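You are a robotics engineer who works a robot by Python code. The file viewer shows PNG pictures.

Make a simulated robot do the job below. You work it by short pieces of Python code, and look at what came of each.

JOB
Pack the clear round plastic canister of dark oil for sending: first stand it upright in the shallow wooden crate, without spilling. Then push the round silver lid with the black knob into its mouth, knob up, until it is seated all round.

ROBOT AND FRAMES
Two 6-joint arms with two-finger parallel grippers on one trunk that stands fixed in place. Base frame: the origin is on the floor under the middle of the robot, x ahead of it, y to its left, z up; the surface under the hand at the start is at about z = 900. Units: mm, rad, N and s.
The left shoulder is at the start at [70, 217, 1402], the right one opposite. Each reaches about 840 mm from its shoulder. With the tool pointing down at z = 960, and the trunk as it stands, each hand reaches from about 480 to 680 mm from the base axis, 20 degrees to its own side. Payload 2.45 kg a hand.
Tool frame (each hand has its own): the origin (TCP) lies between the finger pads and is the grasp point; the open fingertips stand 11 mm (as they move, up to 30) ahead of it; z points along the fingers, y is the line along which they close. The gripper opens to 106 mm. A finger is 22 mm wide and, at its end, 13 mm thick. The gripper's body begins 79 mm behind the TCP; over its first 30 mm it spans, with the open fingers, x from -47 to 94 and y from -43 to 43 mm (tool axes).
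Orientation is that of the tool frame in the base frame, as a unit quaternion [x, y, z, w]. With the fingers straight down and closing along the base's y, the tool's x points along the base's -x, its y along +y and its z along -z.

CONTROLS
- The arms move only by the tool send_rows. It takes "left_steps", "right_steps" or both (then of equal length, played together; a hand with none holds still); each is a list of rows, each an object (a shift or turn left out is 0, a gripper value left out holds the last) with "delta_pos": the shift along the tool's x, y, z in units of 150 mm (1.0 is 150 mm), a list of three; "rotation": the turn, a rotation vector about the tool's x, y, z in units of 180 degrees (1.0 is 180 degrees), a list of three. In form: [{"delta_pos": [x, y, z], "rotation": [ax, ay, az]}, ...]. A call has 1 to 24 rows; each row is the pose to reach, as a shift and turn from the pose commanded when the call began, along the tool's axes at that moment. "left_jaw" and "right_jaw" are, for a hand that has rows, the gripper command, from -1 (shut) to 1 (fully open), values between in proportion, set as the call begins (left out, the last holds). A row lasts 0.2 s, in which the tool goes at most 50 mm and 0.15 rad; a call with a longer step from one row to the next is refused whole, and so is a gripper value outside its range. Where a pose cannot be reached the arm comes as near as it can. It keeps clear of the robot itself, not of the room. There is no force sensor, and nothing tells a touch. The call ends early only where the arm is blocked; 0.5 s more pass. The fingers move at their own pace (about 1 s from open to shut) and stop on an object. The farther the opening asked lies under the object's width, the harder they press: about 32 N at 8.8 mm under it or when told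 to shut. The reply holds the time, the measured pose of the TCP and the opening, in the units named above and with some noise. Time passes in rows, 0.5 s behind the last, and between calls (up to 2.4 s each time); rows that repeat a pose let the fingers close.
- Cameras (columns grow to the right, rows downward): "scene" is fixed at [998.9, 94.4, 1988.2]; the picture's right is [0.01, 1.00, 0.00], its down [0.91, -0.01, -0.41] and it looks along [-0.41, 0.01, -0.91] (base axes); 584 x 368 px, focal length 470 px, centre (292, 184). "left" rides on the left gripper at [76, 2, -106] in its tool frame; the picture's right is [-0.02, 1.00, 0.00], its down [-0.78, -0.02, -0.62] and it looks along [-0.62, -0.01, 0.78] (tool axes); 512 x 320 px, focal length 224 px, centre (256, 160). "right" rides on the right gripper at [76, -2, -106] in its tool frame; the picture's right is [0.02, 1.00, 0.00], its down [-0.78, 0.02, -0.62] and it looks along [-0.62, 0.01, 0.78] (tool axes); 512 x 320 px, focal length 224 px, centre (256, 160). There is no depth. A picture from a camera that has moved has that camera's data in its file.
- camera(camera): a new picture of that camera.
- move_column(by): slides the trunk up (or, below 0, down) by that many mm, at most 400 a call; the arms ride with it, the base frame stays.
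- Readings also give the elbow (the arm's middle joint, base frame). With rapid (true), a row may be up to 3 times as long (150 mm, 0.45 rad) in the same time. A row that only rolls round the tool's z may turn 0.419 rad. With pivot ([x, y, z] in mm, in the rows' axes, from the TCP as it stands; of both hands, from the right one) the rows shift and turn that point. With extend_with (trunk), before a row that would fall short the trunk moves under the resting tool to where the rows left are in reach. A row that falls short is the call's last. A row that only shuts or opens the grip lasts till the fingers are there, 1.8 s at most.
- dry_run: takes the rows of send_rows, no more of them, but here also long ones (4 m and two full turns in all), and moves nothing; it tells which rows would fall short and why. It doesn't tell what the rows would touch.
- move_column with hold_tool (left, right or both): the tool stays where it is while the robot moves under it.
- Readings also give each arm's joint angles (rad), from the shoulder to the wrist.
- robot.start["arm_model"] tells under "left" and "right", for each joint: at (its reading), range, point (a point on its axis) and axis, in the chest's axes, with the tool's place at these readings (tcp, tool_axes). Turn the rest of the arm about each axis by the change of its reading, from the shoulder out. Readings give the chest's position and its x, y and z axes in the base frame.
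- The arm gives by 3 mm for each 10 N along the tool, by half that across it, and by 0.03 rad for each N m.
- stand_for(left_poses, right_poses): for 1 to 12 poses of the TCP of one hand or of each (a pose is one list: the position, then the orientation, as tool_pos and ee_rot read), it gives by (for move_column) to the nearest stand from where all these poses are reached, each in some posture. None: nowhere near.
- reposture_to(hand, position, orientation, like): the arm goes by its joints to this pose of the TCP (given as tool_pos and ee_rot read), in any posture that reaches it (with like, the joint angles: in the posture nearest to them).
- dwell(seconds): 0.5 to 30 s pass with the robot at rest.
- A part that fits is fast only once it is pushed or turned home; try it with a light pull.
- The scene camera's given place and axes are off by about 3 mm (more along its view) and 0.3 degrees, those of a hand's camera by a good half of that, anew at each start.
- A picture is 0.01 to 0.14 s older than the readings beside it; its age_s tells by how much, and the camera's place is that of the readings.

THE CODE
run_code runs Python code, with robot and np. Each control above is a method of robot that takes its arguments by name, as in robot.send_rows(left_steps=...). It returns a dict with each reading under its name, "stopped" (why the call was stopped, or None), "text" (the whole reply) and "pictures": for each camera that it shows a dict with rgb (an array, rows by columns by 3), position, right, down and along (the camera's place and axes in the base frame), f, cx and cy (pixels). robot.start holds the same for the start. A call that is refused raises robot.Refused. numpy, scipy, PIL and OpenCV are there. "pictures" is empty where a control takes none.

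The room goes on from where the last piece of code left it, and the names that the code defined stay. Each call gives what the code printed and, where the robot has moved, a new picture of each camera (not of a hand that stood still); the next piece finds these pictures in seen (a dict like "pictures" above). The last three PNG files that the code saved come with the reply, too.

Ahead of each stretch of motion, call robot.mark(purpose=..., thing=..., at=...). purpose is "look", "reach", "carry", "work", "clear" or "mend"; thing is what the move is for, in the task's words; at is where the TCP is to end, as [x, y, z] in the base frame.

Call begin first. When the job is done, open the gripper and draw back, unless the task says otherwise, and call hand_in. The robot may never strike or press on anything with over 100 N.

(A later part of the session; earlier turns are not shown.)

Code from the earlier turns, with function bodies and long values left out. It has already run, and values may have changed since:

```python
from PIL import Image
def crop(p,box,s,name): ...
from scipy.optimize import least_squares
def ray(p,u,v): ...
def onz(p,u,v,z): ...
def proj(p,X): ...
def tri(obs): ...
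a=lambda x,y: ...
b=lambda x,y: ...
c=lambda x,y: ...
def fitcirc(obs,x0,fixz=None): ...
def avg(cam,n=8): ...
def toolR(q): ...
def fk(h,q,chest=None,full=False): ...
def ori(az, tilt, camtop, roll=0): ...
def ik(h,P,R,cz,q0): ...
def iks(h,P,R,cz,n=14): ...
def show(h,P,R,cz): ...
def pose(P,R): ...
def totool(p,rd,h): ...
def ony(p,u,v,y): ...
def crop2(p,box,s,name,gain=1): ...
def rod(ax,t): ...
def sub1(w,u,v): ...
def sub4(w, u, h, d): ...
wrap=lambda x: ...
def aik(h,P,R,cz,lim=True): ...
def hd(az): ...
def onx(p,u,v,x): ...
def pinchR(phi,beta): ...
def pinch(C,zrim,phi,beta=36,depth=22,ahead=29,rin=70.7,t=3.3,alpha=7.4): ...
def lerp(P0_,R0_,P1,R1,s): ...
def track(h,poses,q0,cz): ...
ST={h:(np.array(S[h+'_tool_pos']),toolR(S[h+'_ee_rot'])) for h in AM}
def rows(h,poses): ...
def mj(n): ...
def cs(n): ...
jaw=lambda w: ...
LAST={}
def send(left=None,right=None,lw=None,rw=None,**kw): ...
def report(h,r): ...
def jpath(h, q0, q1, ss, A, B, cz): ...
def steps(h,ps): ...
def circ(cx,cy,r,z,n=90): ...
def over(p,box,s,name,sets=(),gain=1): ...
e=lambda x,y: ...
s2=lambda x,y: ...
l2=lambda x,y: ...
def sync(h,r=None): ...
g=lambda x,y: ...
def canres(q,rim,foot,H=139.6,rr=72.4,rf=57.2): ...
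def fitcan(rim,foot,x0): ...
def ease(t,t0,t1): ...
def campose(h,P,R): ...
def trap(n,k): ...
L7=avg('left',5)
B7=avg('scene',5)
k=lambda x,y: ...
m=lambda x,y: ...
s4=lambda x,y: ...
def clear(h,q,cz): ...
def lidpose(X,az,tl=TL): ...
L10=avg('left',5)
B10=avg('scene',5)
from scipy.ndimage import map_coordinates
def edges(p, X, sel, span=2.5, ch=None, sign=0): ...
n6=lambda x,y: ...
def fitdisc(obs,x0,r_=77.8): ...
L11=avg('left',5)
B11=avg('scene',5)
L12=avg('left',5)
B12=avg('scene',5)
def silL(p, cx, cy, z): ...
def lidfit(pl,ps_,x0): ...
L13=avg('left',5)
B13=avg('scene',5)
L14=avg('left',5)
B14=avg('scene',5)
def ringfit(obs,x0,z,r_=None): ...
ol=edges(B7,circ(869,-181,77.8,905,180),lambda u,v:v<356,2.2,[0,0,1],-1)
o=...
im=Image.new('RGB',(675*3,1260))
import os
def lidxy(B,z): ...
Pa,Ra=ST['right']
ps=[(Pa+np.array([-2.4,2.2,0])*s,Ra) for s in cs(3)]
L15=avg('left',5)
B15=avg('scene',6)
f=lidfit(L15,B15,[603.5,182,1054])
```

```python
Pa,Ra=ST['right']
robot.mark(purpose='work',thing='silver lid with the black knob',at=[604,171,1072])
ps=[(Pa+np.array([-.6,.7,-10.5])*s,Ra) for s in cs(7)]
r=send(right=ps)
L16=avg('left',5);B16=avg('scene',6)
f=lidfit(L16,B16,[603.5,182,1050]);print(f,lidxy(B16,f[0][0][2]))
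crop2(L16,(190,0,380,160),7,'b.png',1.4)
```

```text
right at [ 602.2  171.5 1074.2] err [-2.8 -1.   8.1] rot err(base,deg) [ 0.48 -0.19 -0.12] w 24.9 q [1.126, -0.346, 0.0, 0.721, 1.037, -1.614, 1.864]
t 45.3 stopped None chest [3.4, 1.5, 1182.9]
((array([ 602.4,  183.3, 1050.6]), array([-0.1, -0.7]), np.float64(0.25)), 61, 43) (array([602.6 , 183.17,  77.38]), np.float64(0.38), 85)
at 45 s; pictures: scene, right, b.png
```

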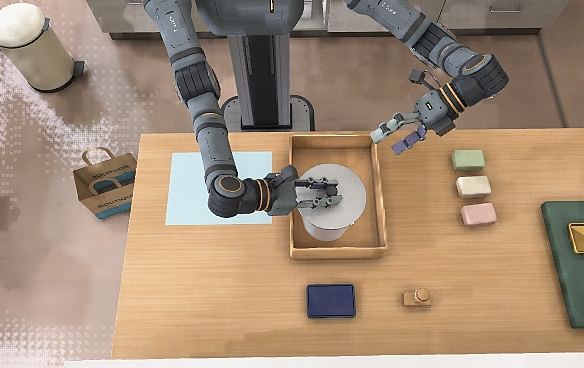

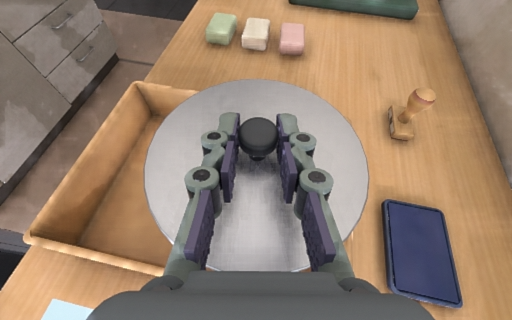

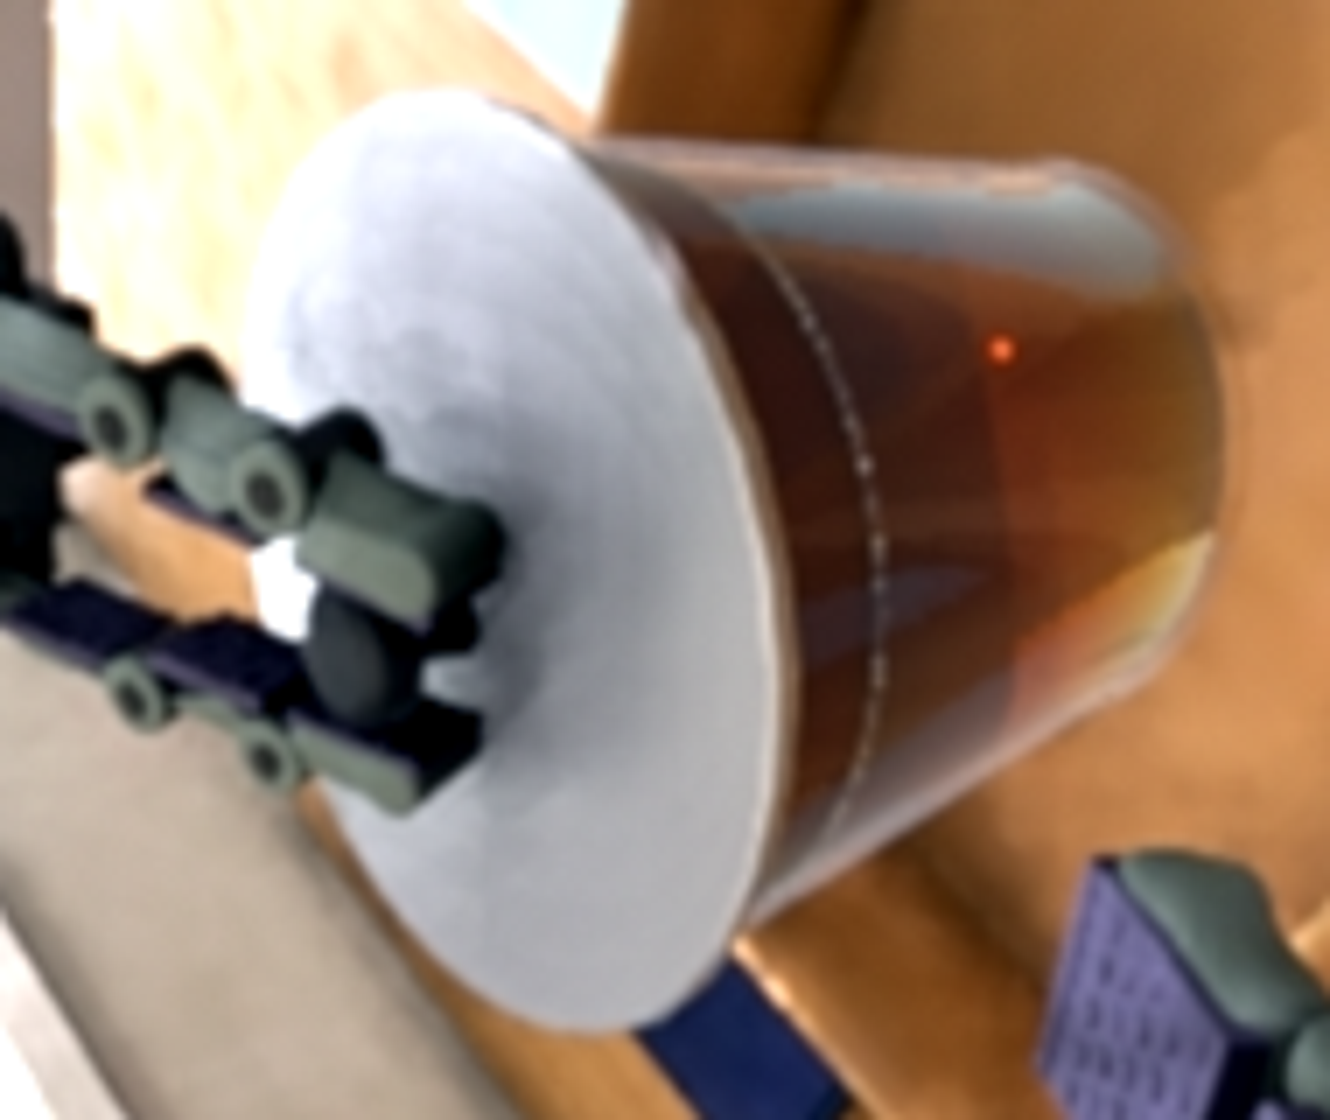

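```python
def gapmeas(p):
    # columns of the flange's lower edge and the oil line in the left picture, rows 88..104
    im=np.asarray(p['rgb'],float)[88:104].mean(0).sum(1); xs=np.arange(285,325,.05); y=np.interp(xs,np.arange(512)+.5,im)
    d=np.interp(xs+.75,np.arange(512)+.5,im)-np.interp(xs-.75,np.arange(512)+.5,im)
    lo=im[307:312].mean(); i=np.where((xs<309)&(y>lo+110))[0][-1]
    w=np.clip(y-lo-15,0,None)*((xs>312.5)&(xs<318.5)); return round(xs[i],2),round((xs*w).sum()/w.sum(),2)
Pa,Ra=ST['right']
ps=[(Pa+np.array([.3,.8,-3.5])*s,Ra) for s in cs(4)]
r=send(right=ps)
L17=avg('left',5);B17=avg('scene',6);R17=avg('right',3)
f=lidfit(L17,B17,[603.5,182,1050]);print(f,lidxy(B17,f[0][0][2]))
print([gapmeas(p) for p in(L11,L12,L13,L14,L15,L16,L17)])
crop2(L17,(190,0,380,160),7,'b.png',1.4)
```

```text
right at [ 602.2  171.5 1074.1] err [-3.1 -1.8 11.5] rot err(base,deg) [ 0.72 -0.26  0.02] w 24.9 q [1.133, -0.344, 0.0, 0.702, 1.045, -1.606, 1.852]
t 46.3 stopped None chest [1.1, 0.5, 1182.2]
((array([ 602.1,  183.3, 1049.9]), array([ 0. , -0.5]), np.float64(0.25)), 61, 43) (array([602.31, 183.18,  77.49]), np.float64(0.37), 85)
[(np.float64(292.95), np.float64(315.47)), (np.float64(300.45), np.float64(315.58)), (np.float64(300.6), np.float64(315.58)), (np.float64(298.15), np.float64(315.59)), (np.float64(299.7), np.float64(315.48)), (np.float64(303.4), np.float64(315.6)), (np.float64(303.65), np.float64(316.14))]
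at 46 s; pictures: scene, b.png
```

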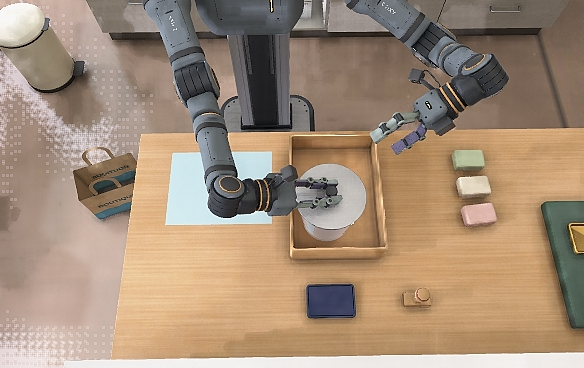

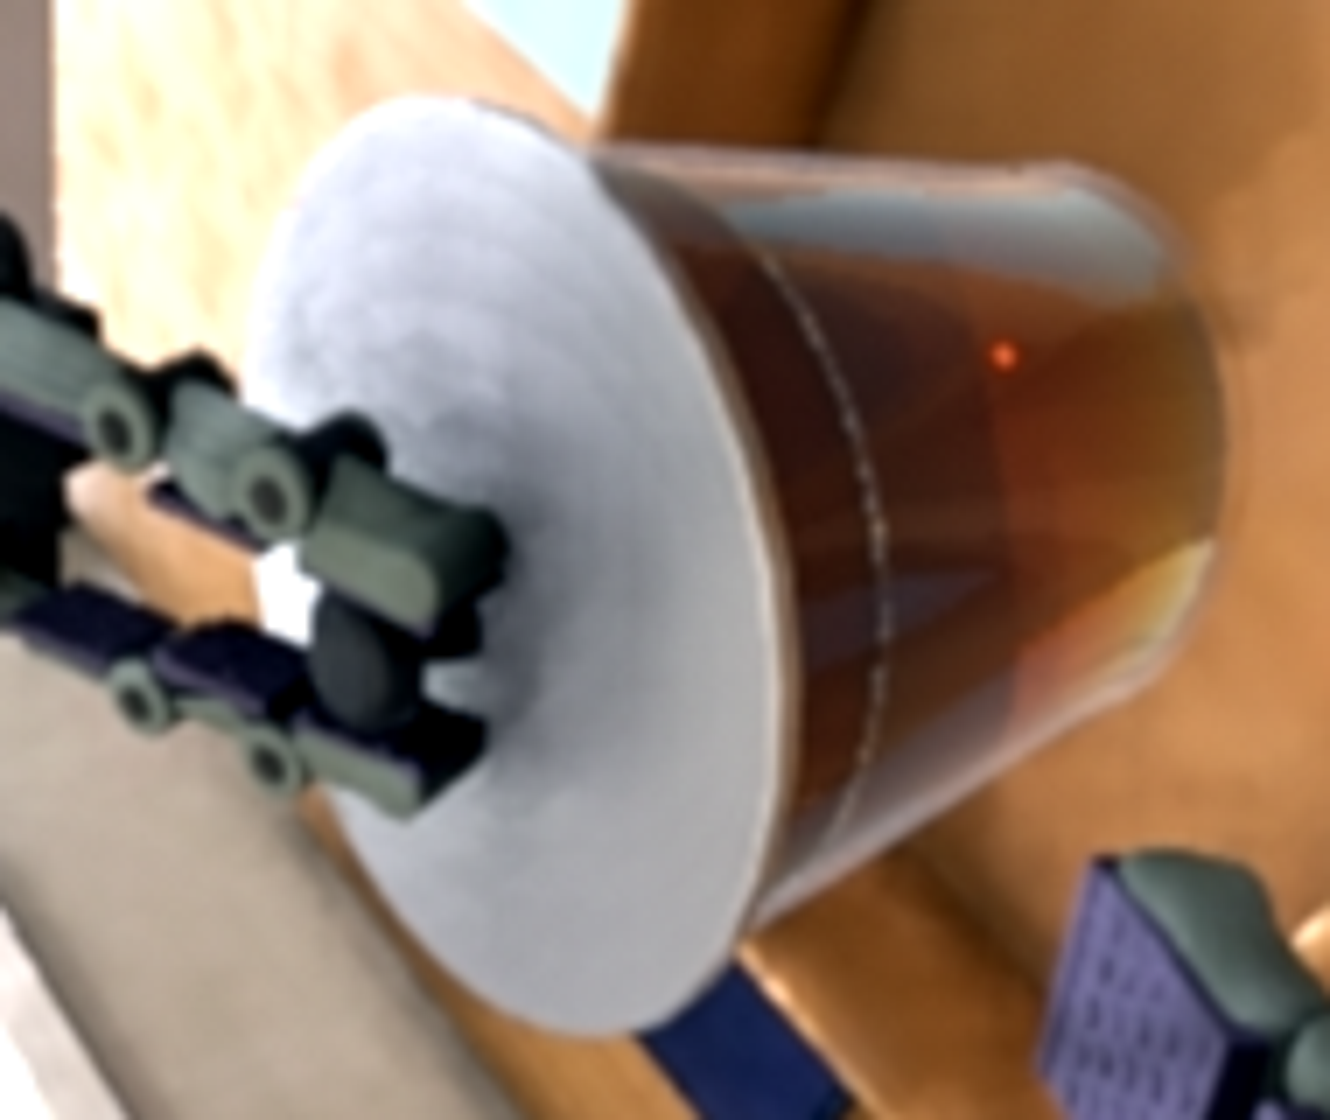

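```python
Pa,Ra=ST['right']; print(Pa)
ps=[(Pa+np.array([-.3,-.8,11.7])*s,Ra) for s in cs(6)]
r=send(right=ps)
L18=avg('left',5);B18=avg('scene',6)
f=lidfit(L18,B18,[603.5,182,1051]);print(f,lidxy(B18,f[0][0][2]),gapmeas(L18))
crop2(L18,(190,0,380,160),7,'b.png',1.4)
```

```text
[ 605.2674446   173.34978712 1062.6       ]
right at [ 602.9  172.  1074.8] err [-2.1 -0.5  0.5] rot err(base,deg) [-0.07 -0.07 -0.09] w 24.9 q [1.129, -0.347, 0.0, 0.728, 1.03, -1.621, 1.876]
t 47.9 stopped None chest [4.6, 3.5, 1182.8]
((array([ 602.1,  183.7, 1050.6]), array([-0.5, -0.4]), np.float64(0.24)), 61, 43) (array([602.39, 183.46,  77.57]), np.float64(0.41), 85) (np.float64(302.9), np.float64(315.59))
at 48 s; pictures: scene, b.png
```

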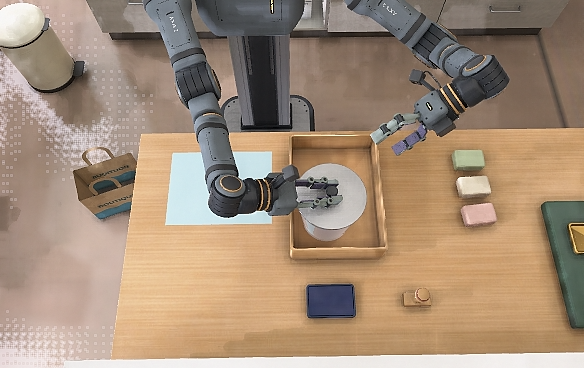

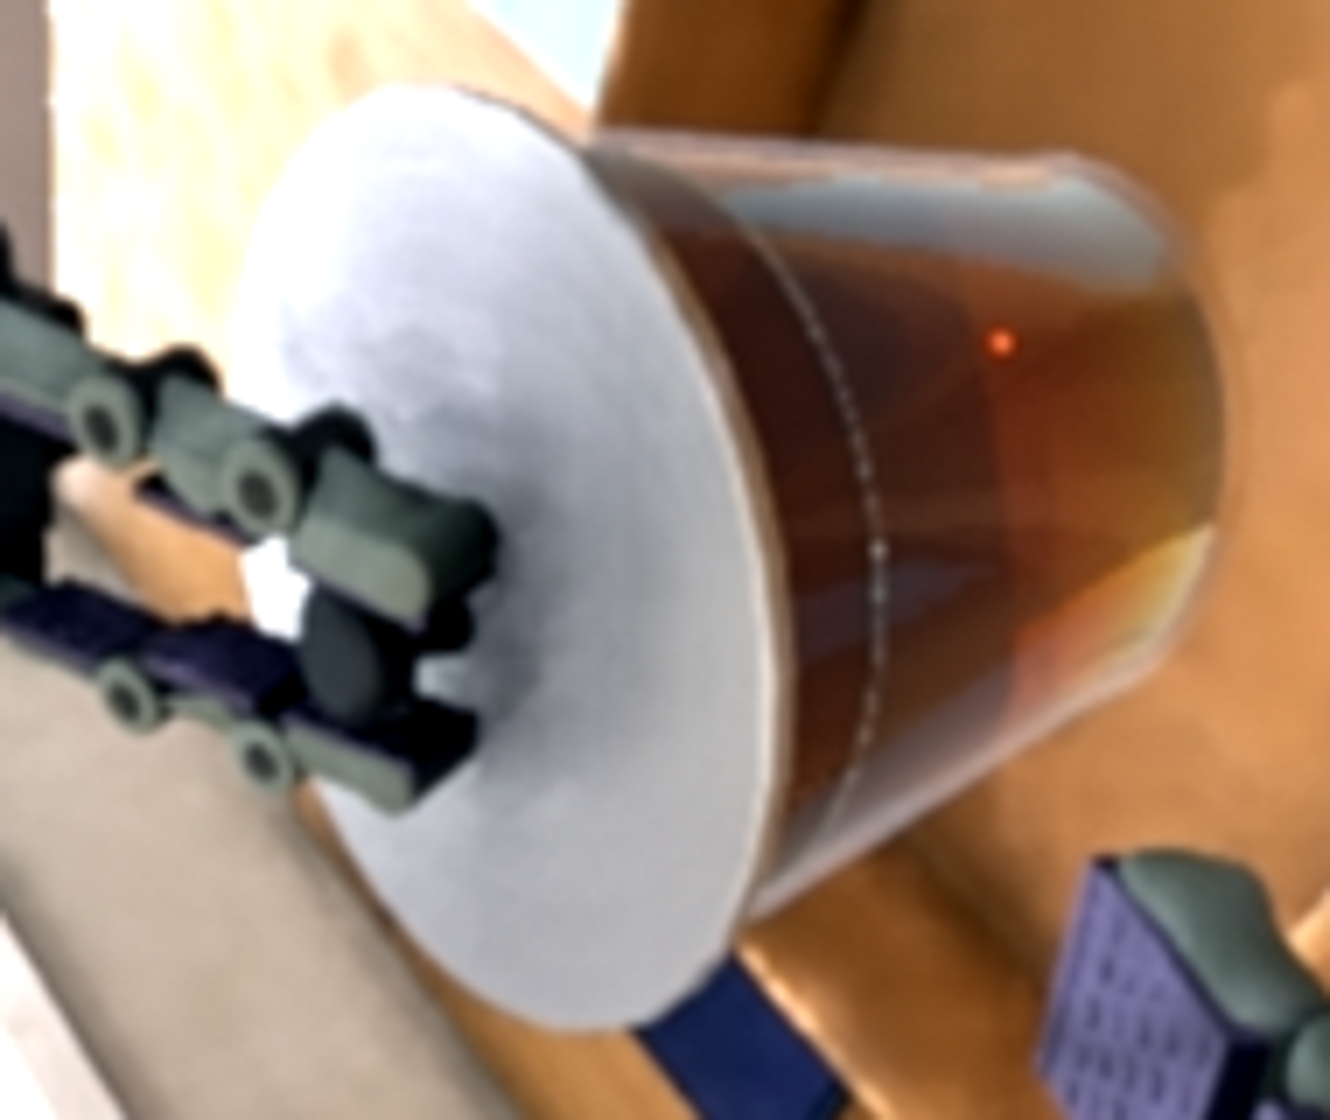

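```python
Pa,Ra=ST['right']
ps=[(Pa+np.array([0,0,1.6])*s,Ra) for s in cs(3)]
r=send(right=ps)
L19=avg('left',5);B19=avg('scene',6)
f=lidfit(L19,B19,[603.5,182,1051]);print(f,lidxy(B19,f[0][0][2]),gapmeas(L19))
crop2(L19,(190,0,380,160),7,'b.png',1.4)
```

```text
right at [ 603.9  171.9 1076. ] err [-1.1 -0.6  0.1] rot err(base,deg) [-0.07 -0.07 -0.09] w 24.9 q [1.131, -0.346, 0.0, 0.728, 1.03, -1.621, 1.876]
t 48.7 stopped None chest [4.6, 3.4, 1182.9]
((array([ 602.1,  182.9, 1051.6]), array([-0.4, -0.5]), np.float64(0.28)), 61, 43) (array([602.61, 182.8 ,  77.75]), np.float64(0.41), 85) (np.float64(301.65), np.float64(315.55))
at 49 s; pictures: scene, b.png
```

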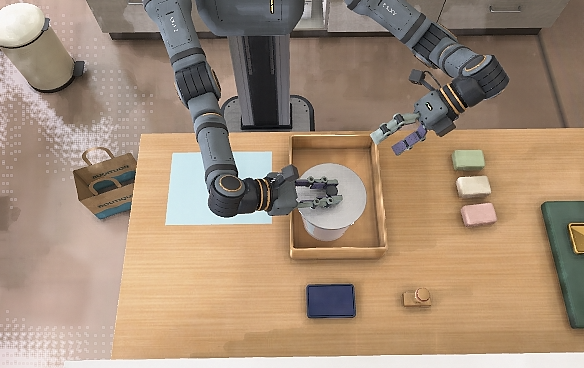

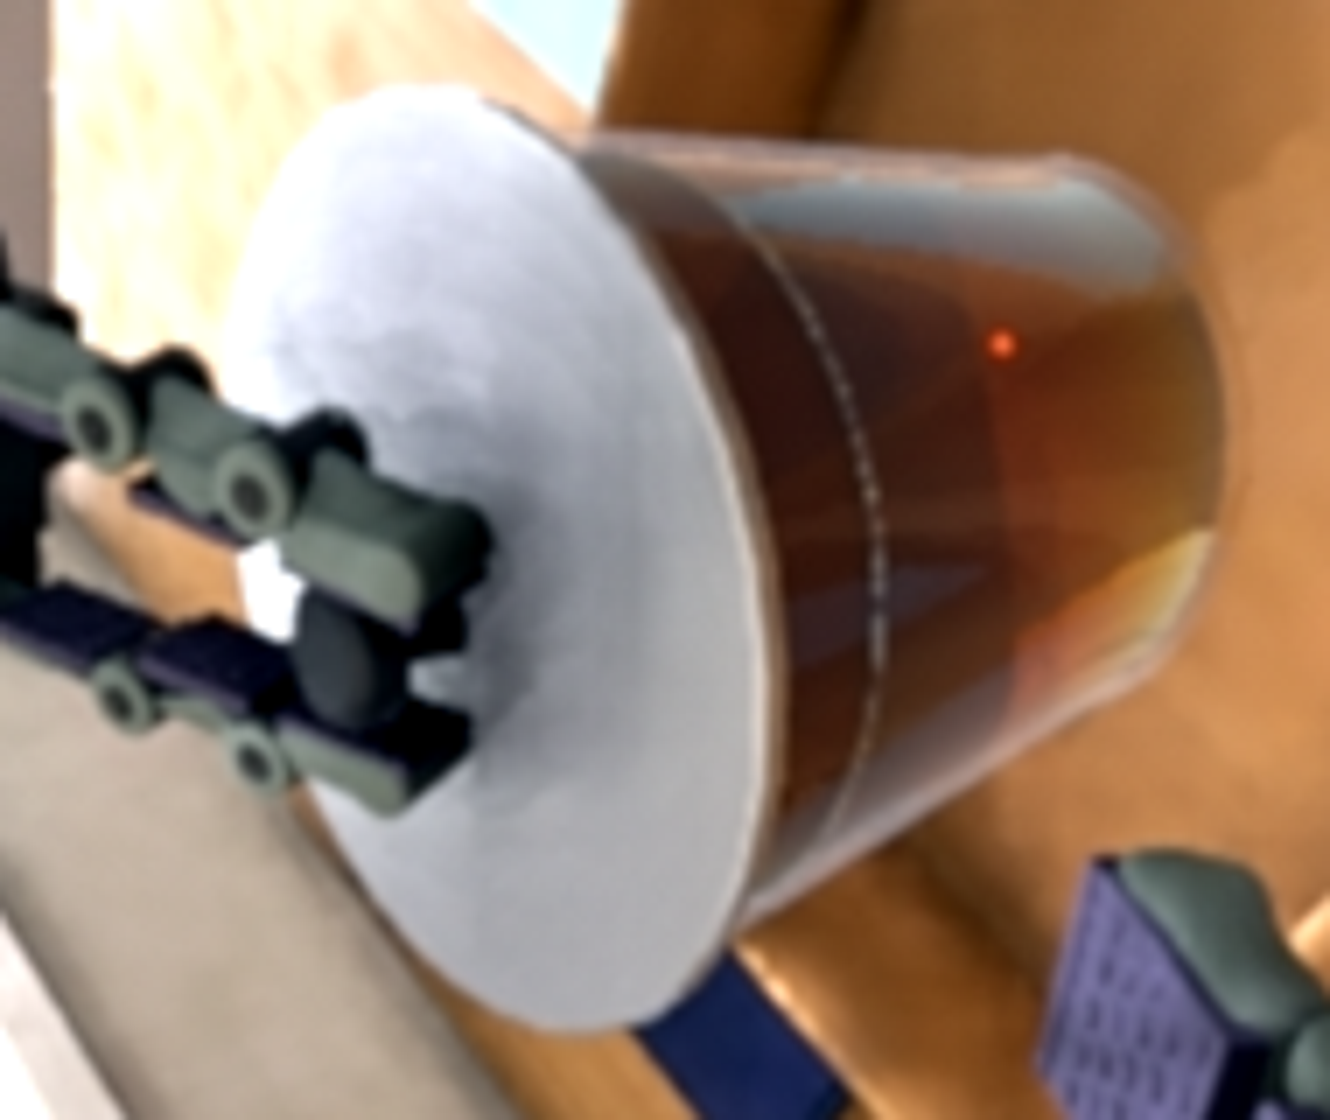

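```python
sync('left'); qL=np.array(LAST['left_joint angles']); CM=np.array([603.3,182.6,1049.])
for phi in(100,106,112,118):
  for beta in(80,88):
    R=pinchR(phi,beta); P=CM-130*R[:,2]; P[2]=1053-106*np.cos(np.radians(beta))+ (12 if beta==80 else 0)
    ps=[lerp(*ST['left'],P,R,s) for s in cs(12)]
    tr=track('left',ps,qL,1182.5)
    cp=campose('left',P,R)
    print(phi,beta,P.round(),cp['position'].round(),proj(cp,CM).round(),None if None in tr else (tr[-1][0].round(2),round(min(x[1] for x in tr),2),round(max(x[2] for x in tr),2),clear('left',tr[-1][0],1182)))
```

```text
100 80 [ 581.  309. 1047.] [ 486.  399. 1064.] [[232.  79.]] (array([ 0.72,  0.66,  0.  ,  1.02,  1.94, -1.77,  0.23]), np.float64(0.23), np.float64(0.09), (147, 156, array([ 248.,  399., 1027.])))
100 88 [ 581.  311. 1049.] [ 486.  402. 1052.] [[252.  77.]] (array([ 0.71,  0.65,  0.  ,  0.96,  2.06, -1.76,  0.18]), np.float64(0.24), np.float64(0.09), (137, 151, array([ 247.,  397., 1022.])))
106 80 [ 568.  306. 1047.] [ 464.  385. 1064.] [[232.  79.]] (array([ 0.53,  0.76,  0.  ,  1.25,  2.06, -1.57,  0.3 ]), np.float64(0.32), np.float64(0.07), (146, 176, array([ 206.,  422., 1013.])))
106 88 [ 567.  307. 1049.] [ 463.  389. 1052.] [[252.  77.]] (array([ 0.51,  0.75,  0.  ,  1.21,  2.19, -1.55,  0.23]), np.float64(0.32), np.float64(0.08), (133, 171, array([ 202.,  419., 1006.])))
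112 80 [ 555.  301. 1047.] [ 444.  370. 1064.] [[232.  79.]] (array([ 0.35,  0.89,  0.  ,  1.45,  2.18, -1.35,  0.33]), np.float64(0.32), np.float64(0.07), (157, 193, array([ 163.,  447., 1016.])))
112 88 [ 555.  303. 1049.] [ 443.  373. 1052.] [[252.  77.]] (array([ 0.32,  0.87,  0.  ,  1.41,  2.31, -1.32,  0.23]), np.float64(0.33), np.float64(0.08), (140, 186, array([ 159.,  443., 1008.])))
118 80 [ 543.  296. 1047.] [ 425.  352. 1064.] [[232.  79.]] (array([ 0.15,  1.05,  0.  ,  1.63,  2.34, -1.08,  0.3 ]), np.float64(0.33), np.float64(0.1), (174, 200, array([ 122.,  475., 1041.])))
118 88 [ 542.  297. 1049.] [ 424.  355. 1052.] [[252.  77.]] (array([ 0.11,  1.02,  0.  ,  1.59,  2.48, -1.07,  0.16]), np.float64(0.33), np.float64(0.11), (153, 191, array([ 118.,  470., 1031.])))
at 49 s; pictures: none, as the robot has not moved
```

```python
R=pinchR(112,88); P=CM-132*R[:,2]; P[2]=1045.5
psL=[lerp(*ST['left'],P,R,s) for s in cs(12)]
Pa,Ra=ST['right']; psR=[(Pa-[0,0,5*ease(i,0,5)],Ra) for i in range(1,13)]
d=robot.dry_run(left_steps=rows('left',psL),right_steps=rows('right',psR)); print(d['text'],steps('left',psL))
if d['text'].startswith('every'):
    robot.mark(purpose='look',thing='seam between lid and canister',at=P.round().tolist())
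    r=send(left=psL,right=psR,lw=50)
    L20=avg('left',8);B20=avg('scene',5); print(L20['position'])
    crop2(L20,(200,0,320,170),7,'b.png',1.4)
```

```text
every row is in reach (np.float64(13.541121455537585), 0.07453453431446046)
left at [ 554.1  306.2 1046.3] err [0.2 1.3 0.8] rot err(base,deg) [ 0.34 -0.15 -0.15] w 50.3 q [0.305, 0.876, 0.0, 1.419, 2.321, -1.323, 0.215]
right at [ 603.9  171.7 1073.9] err [-1.1 -0.8  3. ] rot err(base,deg) [ 0.24 -0.2   0.  ] w 24.9 q [1.127, -0.346, 0.0, 0.719, 1.037, -1.616, 1.866]
t 51.3 stopped None chest [4.0, 2.2, 1182.7]
[ 443.4  376.  1048.1]
at 51 s; pictures: scene, left, b.png
```

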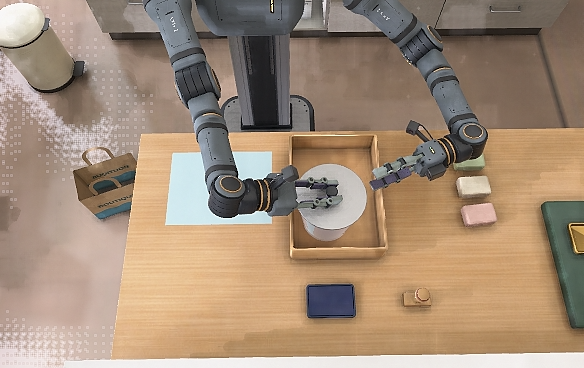

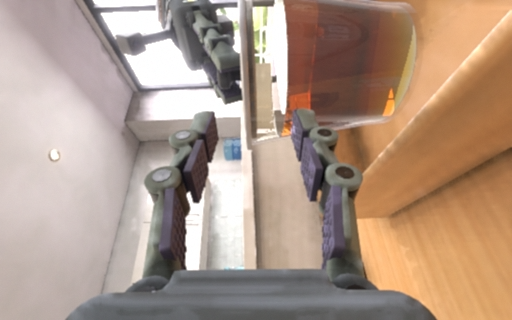

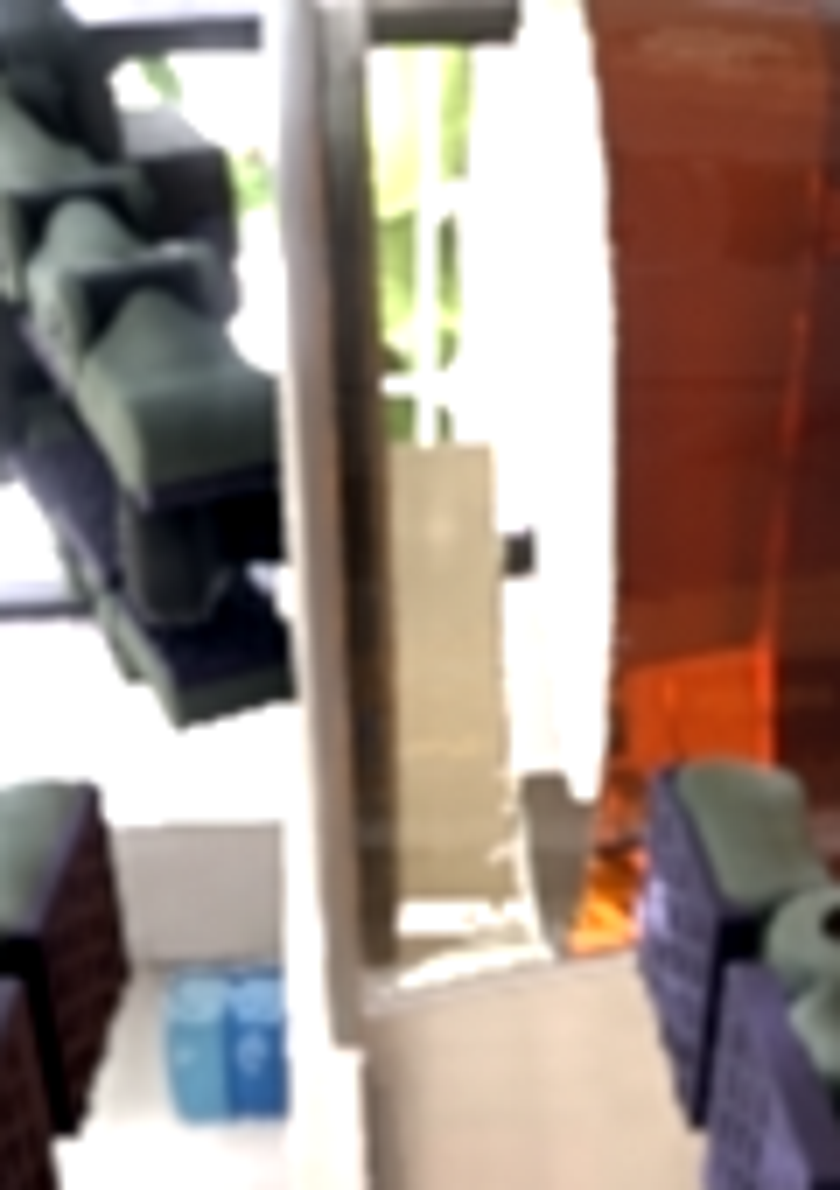

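```python
over(L20,(230,105,290,160),20,'a.png',[(circ(603.3,182.6,73.6,1047.4,180),'blue'),(circ(602.6,183.1,77.5,1050.5,180),'red')],1.6)
crop2(L20,(230,105,290,160),20,'b.png',1.8)
crop2(L20,(228,0,272,155),9,'c.png',1.8); Image.open('c.png').rotate(-90,expand=True).save('c.png')
```

```text
at 51 s; pictures: a.png, b.png, c.png
```

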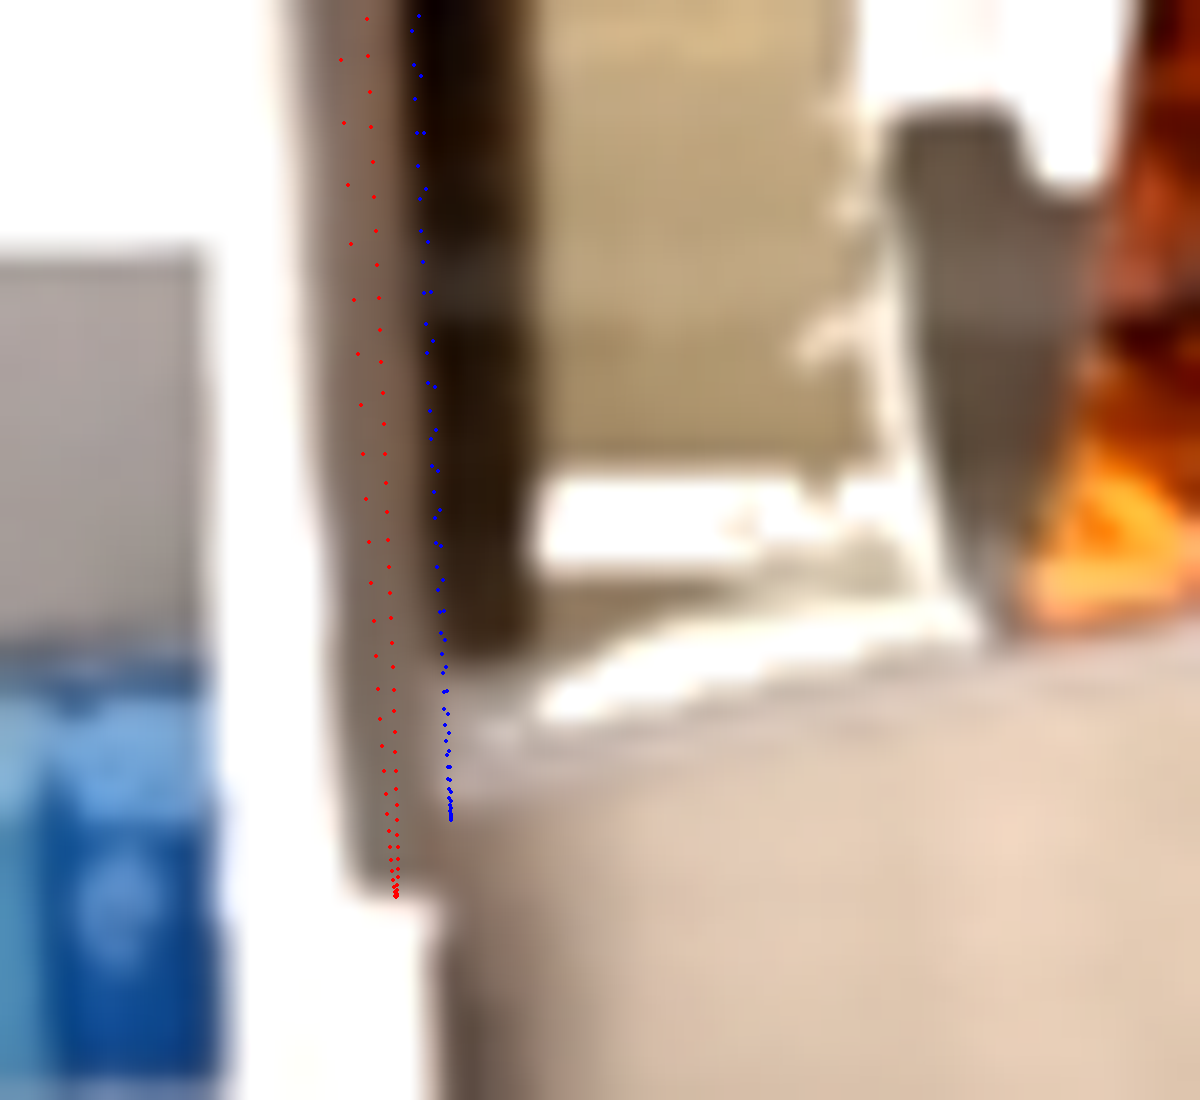

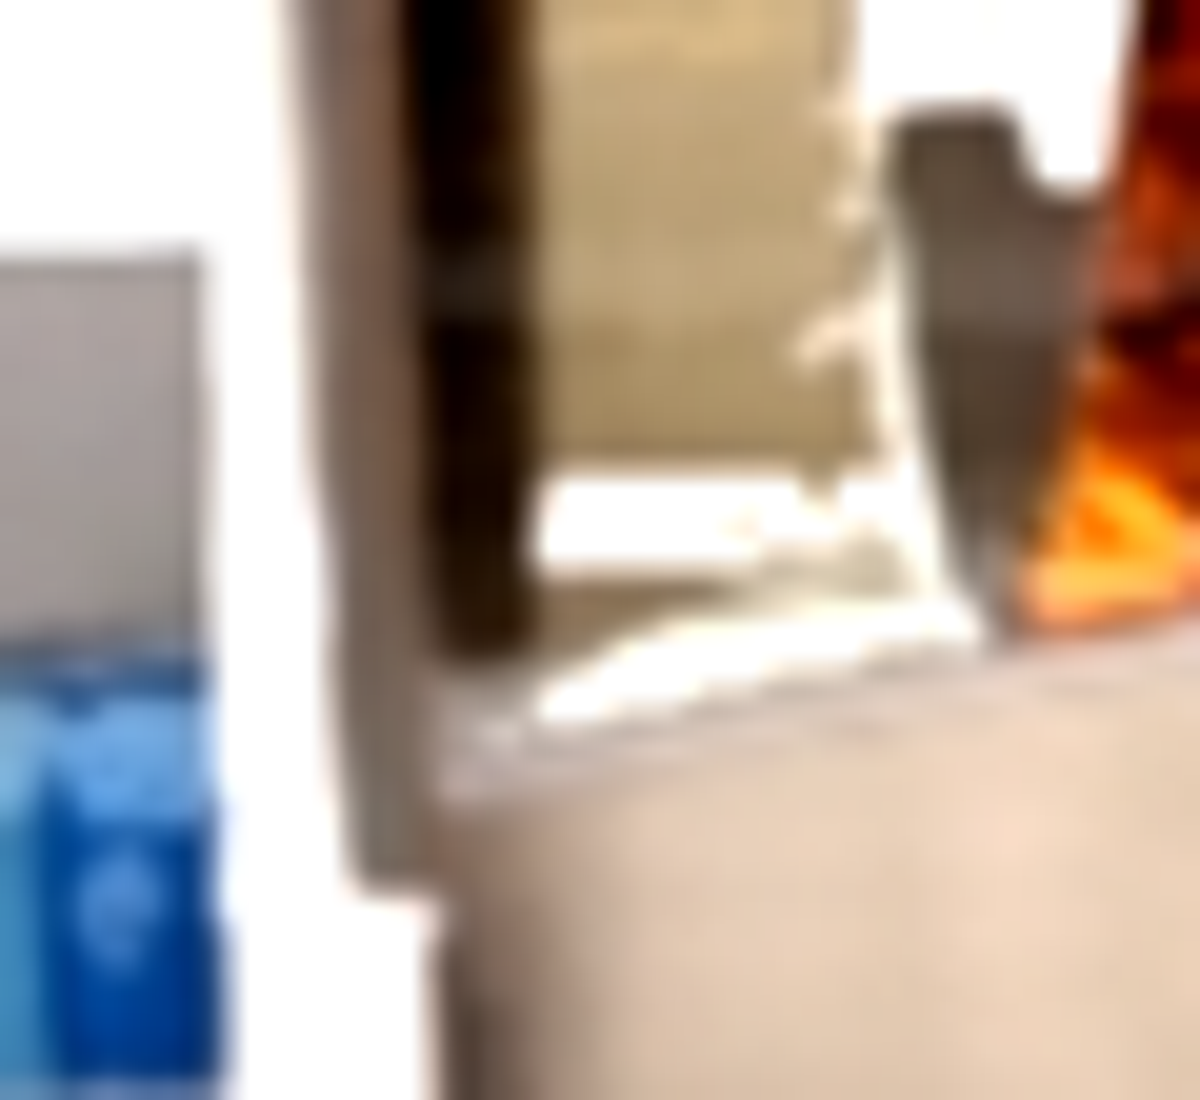

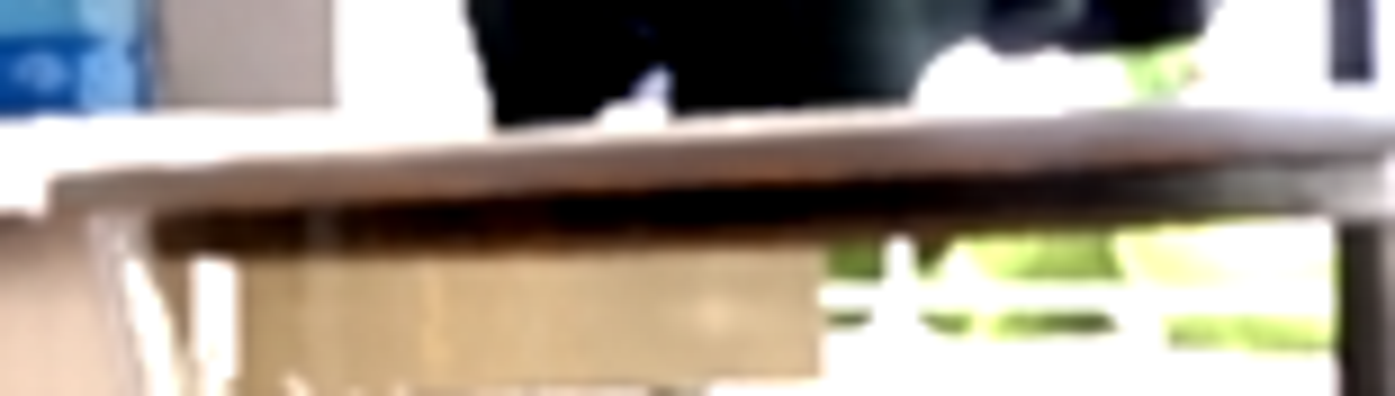

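```python
import cv2
def shift(p0,p1,box):
    g0=np.asarray(p0['rgb'],np.float32).mean(2);g1=np.asarray(p1['rgb'],np.float32).mean(2)
    x0,y0,x1,y1=box;Y,X=np.mgrid[y0:y1,x0:x1]
    T=g0[y0:y1,x0:x1].ravel()
    def f(q):
        I=map_coordinates(g1,[Y+q[1],X+q[0]],order=3).ravel(); A_=np.stack([I,np.ones_like(I)],1); return A_@np.linalg.lstsq(A_,T,rcond=None)[0]-T
    return least_squares(f,[0.01,0.01],diff_step=None,x_scale=.1,jac=lambda q:np.stack([(f(q+[.05,0])-f(q-[.05,0]))/.1,(f(q+[0,.05])-f(q-[0,.05]))/.1],1)).x.round(2)
for n,p in(('L11',L11),('L12',L12),('L13',L13),('L14',L14),('L15',L15),('L16',L16),('L17',L17),('L18',L18),('L19',L19)):
    print(n,'dot',shift(L10,p,(328,44,339,55)),'upper wall',shift(L10,p,(296,15,320,36)),'foot',shift(L10,p,(350,70,370,96)),'bg pad',shift(L10,p,(295,146,316,166)),'bg crate',shift(L10,p,(255,0,285,10)))
```

```text
L11 dot [-0.01 -0.  ] upper wall [0.22 0.05] foot [ 0.02 -0.02] bg pad [ 0.   -0.01] bg crate [0.01 0.01]
L12 dot [0.1  0.53] upper wall [0.46 0.3 ] foot [0.15 0.04] bg pad [ 0.14 -0.08] bg crate [0.05 0.01]
L13 dot [0.15 0.95] upper wall [0.53 0.84] foot [0.16 0.58] bg pad [0.14 0.15] bg crate [0.12 0.02]
L14 dot [0.09 0.07] upper wall [0.34 0.06] foot [ 0.13 -0.07] bg pad [ 0.04 -0.18] bg crate [0.03 0.01]
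L15 dot [-0.01 -0.  ] upper wall [ 0.22 -0.  ] foot [ 0.05 -0.22] bg pad [-0.11 -0.15] bg crate [-0.09  0.01]
L16 dot [0.05 0.81] upper wall [0.58 0.73] foot [0.24 0.42] bg pad [0.21 0.16] bg crate [0.12 0.03]
L17 dot [0.4 1.7] upper wall [0.63 1.4 ] foot [0.33 1.19] bg pad [0.27 0.4 ] bg crate [0.72 0.03]
L18 dot [ 0.04 -0.19] upper wall [ 0.44 -0.29] foot [ 0.23 -0.55] bg pad [-0.01 -0.22] bg crate [0.11 0.01]
L19 dot [0.15 0.07] upper wall [ 0.62 -0.02] foot [ 0.24 -0.25] bg pad [ 0.05 -0.13] bg crate [0.06 0.01]
at 51 s; pictures: none, as the robot has not moved
```

```python
def seam(p):
    # column of the plug's lower edge and of the flange's upper edge in the side view
    im=np.asarray(p['rgb'],float).sum(2); out=[]
    for r0,r1,c0,c1,sg in((70,100,252,261,1),(104,114,238,248,-1)):
        y=im[r0:r1].mean(0); xs=np.arange(c0,c1,.02); f=lambda x:np.interp(x,np.arange(512)+.5,y)
        d=np.clip(sg*(f(xs+.5)-f(xs-.5)),0,None)**2; out.append(round(float((xs*d).sum()/d.sum()),2))
    return out
def flex(p): return dict(foot=shift(L20,p,(380,60,420,120)),oil=shift(L20,p,(282,20,330,105)),wall=shift(L20,p,(275,122,292,145)),far=shift(L20,p,(120,80,170,125)))
Pa,Ra=ST['right']; print(Pa,seam(L20))
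robot.mark(purpose='work',thing='silver lid with the black knob',at=[604,171,1073])
ps=[(Pa+np.array([.3,.8,1063-Pa[2]])*s,Ra) for s in cs(5)]
r=send(right=ps)
L21=avg('left',8);B21=avg('scene',5);print(seam(L21),flex(L21),lidxy(B21,1050.5))
```

```text
[ 604.9674446   172.54978712 1070.9       ] [255.62, 244.45]
right at [ 603.7  171.5 1073.7] err [-1.6 -1.8 10.7] rot err(base,deg) [ 0.76 -0.21 -0.04] w 24.9 q [1.131, -0.344, 0.0, 0.707, 1.045, -1.607, 1.854]
t 52.5 stopped None chest [2.3, 1.4, 1183.4]
[256.25, 245.25] {'foot': array([-0.1 ,  0.85]), 'oil': array([0.64, 0.9 ]), 'wall': array([0.36, 0.53]), 'far': array([-0.26,  0.17])} (array([602.81, 183.96,  77.39]), np.float64(0.36), 84)
at 53 s; pictures: scene
```

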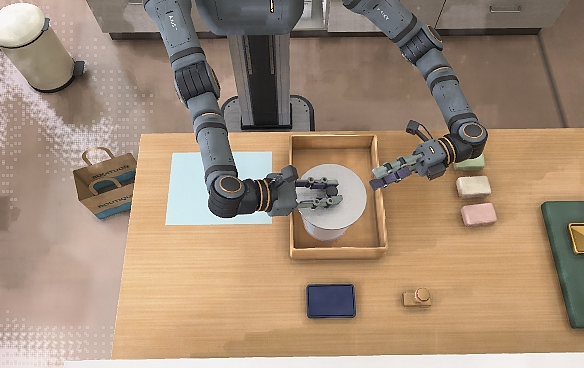

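```python
Pa,Ra=ST['right']
ps=[(Pa+np.array([-.3,-1.2,1074.0-Pa[2]])*s,Ra) for s in cs(6)]
r=send(right=ps)
L22=avg('left',8);B22=avg('scene',5);print(seam(L22),flex(L22),lidxy(B22,1050.5))
crop2(L22,(230,105,290,160),20,'b.png',1.8)
```

```text
right at [ 603.8  171.9 1075.3] err [-1.2 -0.2  1.3] rot err(base,deg) [-0.18 -0.06  0.02] w 24.9 q [1.131, -0.346, 0.0, 0.724, 1.03, -1.621, 1.874]
t 54.0 stopped None chest [4.7, 3.8, 1181.8]
[255.09, 244.18] {'foot': array([ 0.01, -0.34]), 'oil': array([ 0.07, -0.91]), 'wall': array([-0.08, -0.31]), 'far': array([-0.74, -0.06])} (array([602.86, 182.52,  77.57]), np.float64(0.35), 84)
at 54 s; pictures: scene, b.png
```

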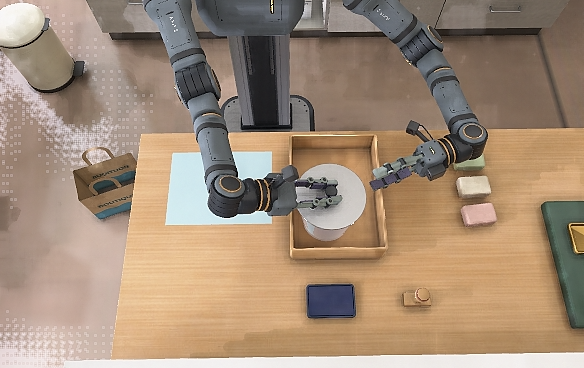

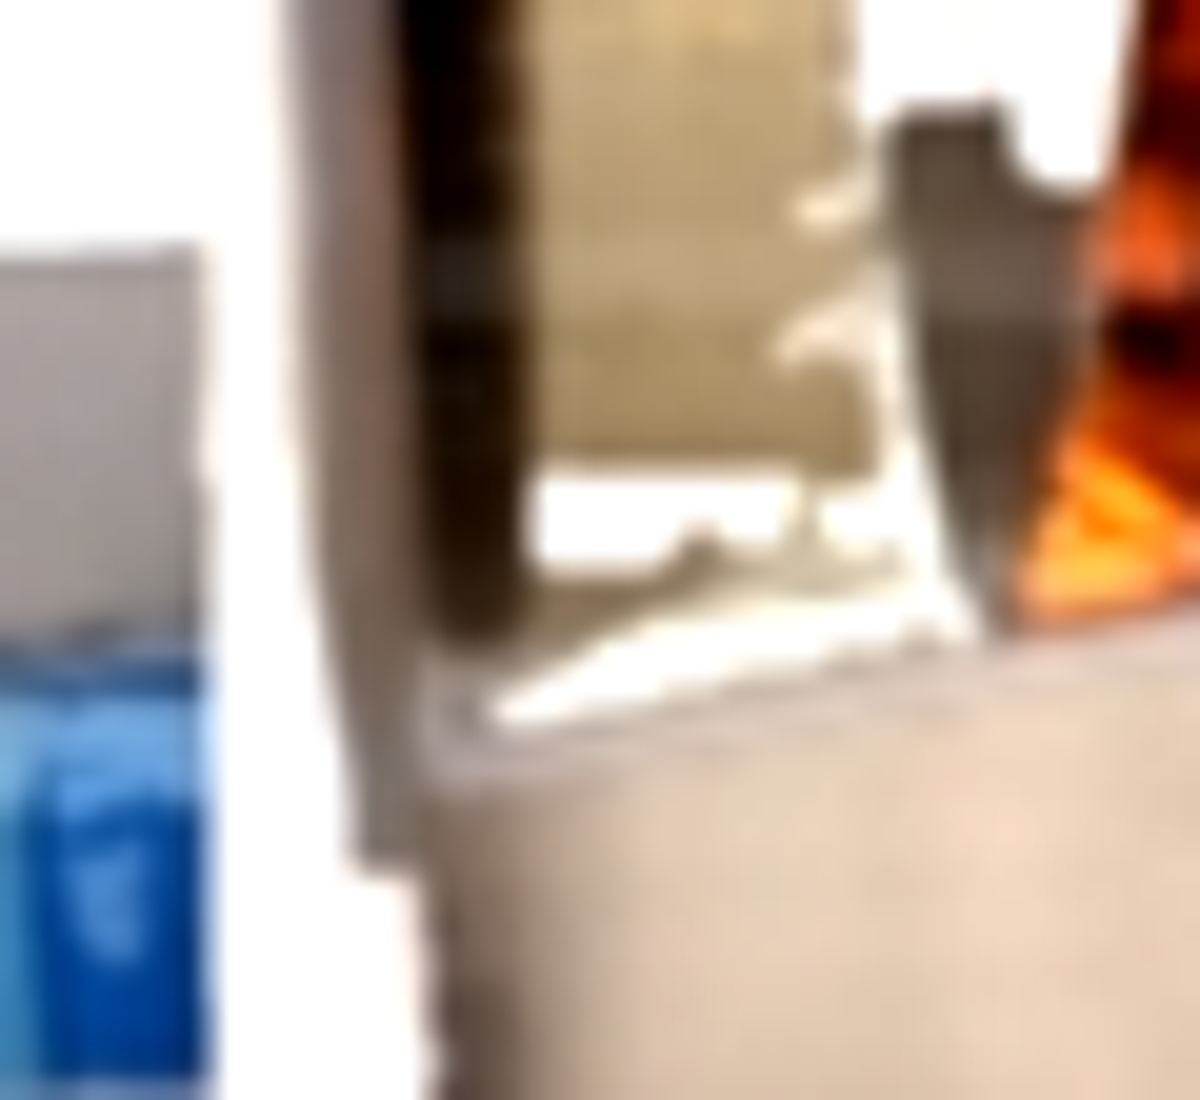

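```python
def rel(p):
    a_=shift(L22,p,(238,60,260,146)); b_=shift(L22,p,(268,125,296,146)); c_=shift(L22,p,(345,120,420,200)); k_=shift(L22,p,(205,55,240,105))
    return dict(lid=a_,fingers=k_,wall=b_,crate=shift(L22,p,(400,90,480,170)),crate2=shift(L22,p,(358,195,400,225)),foot=shift(L22,p,(385,30,420,115)),seam=seam(p))
for n,p in(('20',L20),('21',L21)): print(n,rel(p))
Pa,Ra=ST['right']
r=send(right=[(Pa+[0,0,.4],Ra),(Pa+[0,0,.7],Ra)])
L23=avg('left',8);print(rel(L23))
```

```text
20 {'lid': array([0.4 , 0.71]), 'fingers': array([0.78, 0.79]), 'wall': array([0.08, 0.16]), 'crate': array([-0.36, -0.19]), 'crate2': array([0.12, 0.21]), 'foot': array([-0.03,  0.38]), 'seam': [255.62, 244.45]}
21 {'lid': array([0.93, 1.54]), 'fingers': array([1.32, 1.36]), 'wall': array([0.33, 0.92]), 'crate': array([0.48, 0.75]), 'crate2': array([-0.29,  0.59]), 'foot': array([-0.17,  1.26]), 'seam': [256.25, 245.25]}
right at [ 603.6  172.2 1075.8] err [-1.4  0.1  1.1] rot err(base,deg) [-0.07 -0.07 -0.09] w 24.9 q [1.131, -0.346, 0.0, 0.726, 1.031, -1.621, 1.874]
t 54.5 stopped None chest [4.7, 3.8, 1181.9]
{'lid': array([-0.98,  0.17]), 'fingers': array([-0.93,  0.22]), 'wall': array([-0.14,  0.04]), 'crate': array([-2.64,  1.58]), 'crate2': array([-0.33, -0.11]), 'foot': array([-0.5 ,  0.19]), 'seam': [254.08, 243.29]}
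at 55 s; pictures: scene
```

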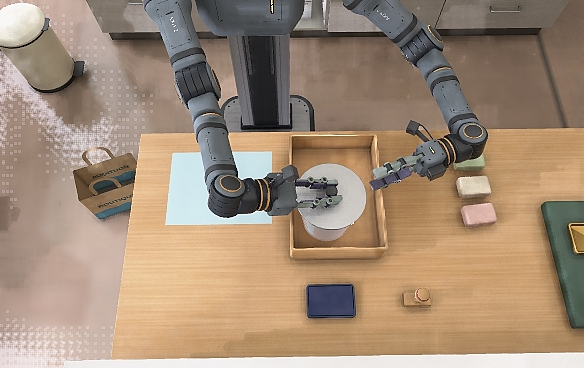

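```python
L23b=avg('left',12)
def sh1(p0,p1,box,ax):
    g0=np.asarray(p0['rgb'],np.float32).mean(2);g1=np.asarray(p1['rgb'],np.float32).mean(2)
    x0,y0,x1,y1=box;Y,X=np.mgrid[y0:y1,x0:x1];T=g0[y0:y1,x0:x1].ravel();ss=np.arange(-2.5,2.51,.05);e_=[]
    for s in ss:
        I=map_coordinates(g1,[Y+s*(ax==1),X+s*(ax==0)],order=3).ravel(); e_.append(-np.corrcoef(I,T)[0,1])
    return round(float(ss[np.argmin(e_)]),2)
boxes=dict(plug=((250,70,262,100),0),oilnear=((282,20,294,100),0),foot=((404,30,420,70),0),farwall=((248,200,262,262),0),window=((100,30,125,60),0),crate=((358,195,385,215),0),own=((205,115,222,150),0),
           wallv=((268,130,290,146),1),lidend=((246,144,251,156),1),cratev=((365,210,385,222),1))
for n,p in(('20',L20),('21',L21),('23',L23),('23b',L23b)): print(n,{k_:sh1(L22,p,*v) for k_,v in boxes.items()})
d=(np.asarray(L23b['rgb'])-np.asarray(L22['rgb']))*3+128
Image.fromarray(np.clip(d,0,255).astype(np.uint8)).resize((1536,960),Image.BICUBIC).save('a.png')
crop2(L23b,(230,105,290,160),20,'b.png',1.8)
```

```text
20 {'plug': 0.6, 'oilnear': -0.1, 'foot': -0.1, 'farwall': 0.3, 'window': 0.6, 'crate': 0.4, 'own': -0.0, 'wallv': 0.3, 'lidend': 0.85, 'cratev': 0.2}
21 {'plug': 1.2, 'oilnear': 0.55, 'foot': -0.1, 'farwall': 0.55, 'window': 0.2, 'crate': 0.65, 'own': -0.0, 'wallv': 0.95, 'lidend': 1.25, 'cratev': 0.55}
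23 {'plug': -1.1, 'oilnear': -0.3, 'foot': -0.6, 'farwall': -0.05, 'window': -0.1, 'crate': -0.55, 'own': -0.0, 'wallv': 0.1, 'lidend': 0.45, 'cratev': -0.15}
23b {'plug': -1.1, 'oilnear': -0.3, 'foot': -0.6, 'farwall': -0.05, 'window': -0.1, 'crate': -0.5, 'own': -0.0, 'wallv': 0.1, 'lidend': 0.45, 'cratev': -0.15}
at 55 s; pictures: a.png, b.png
```

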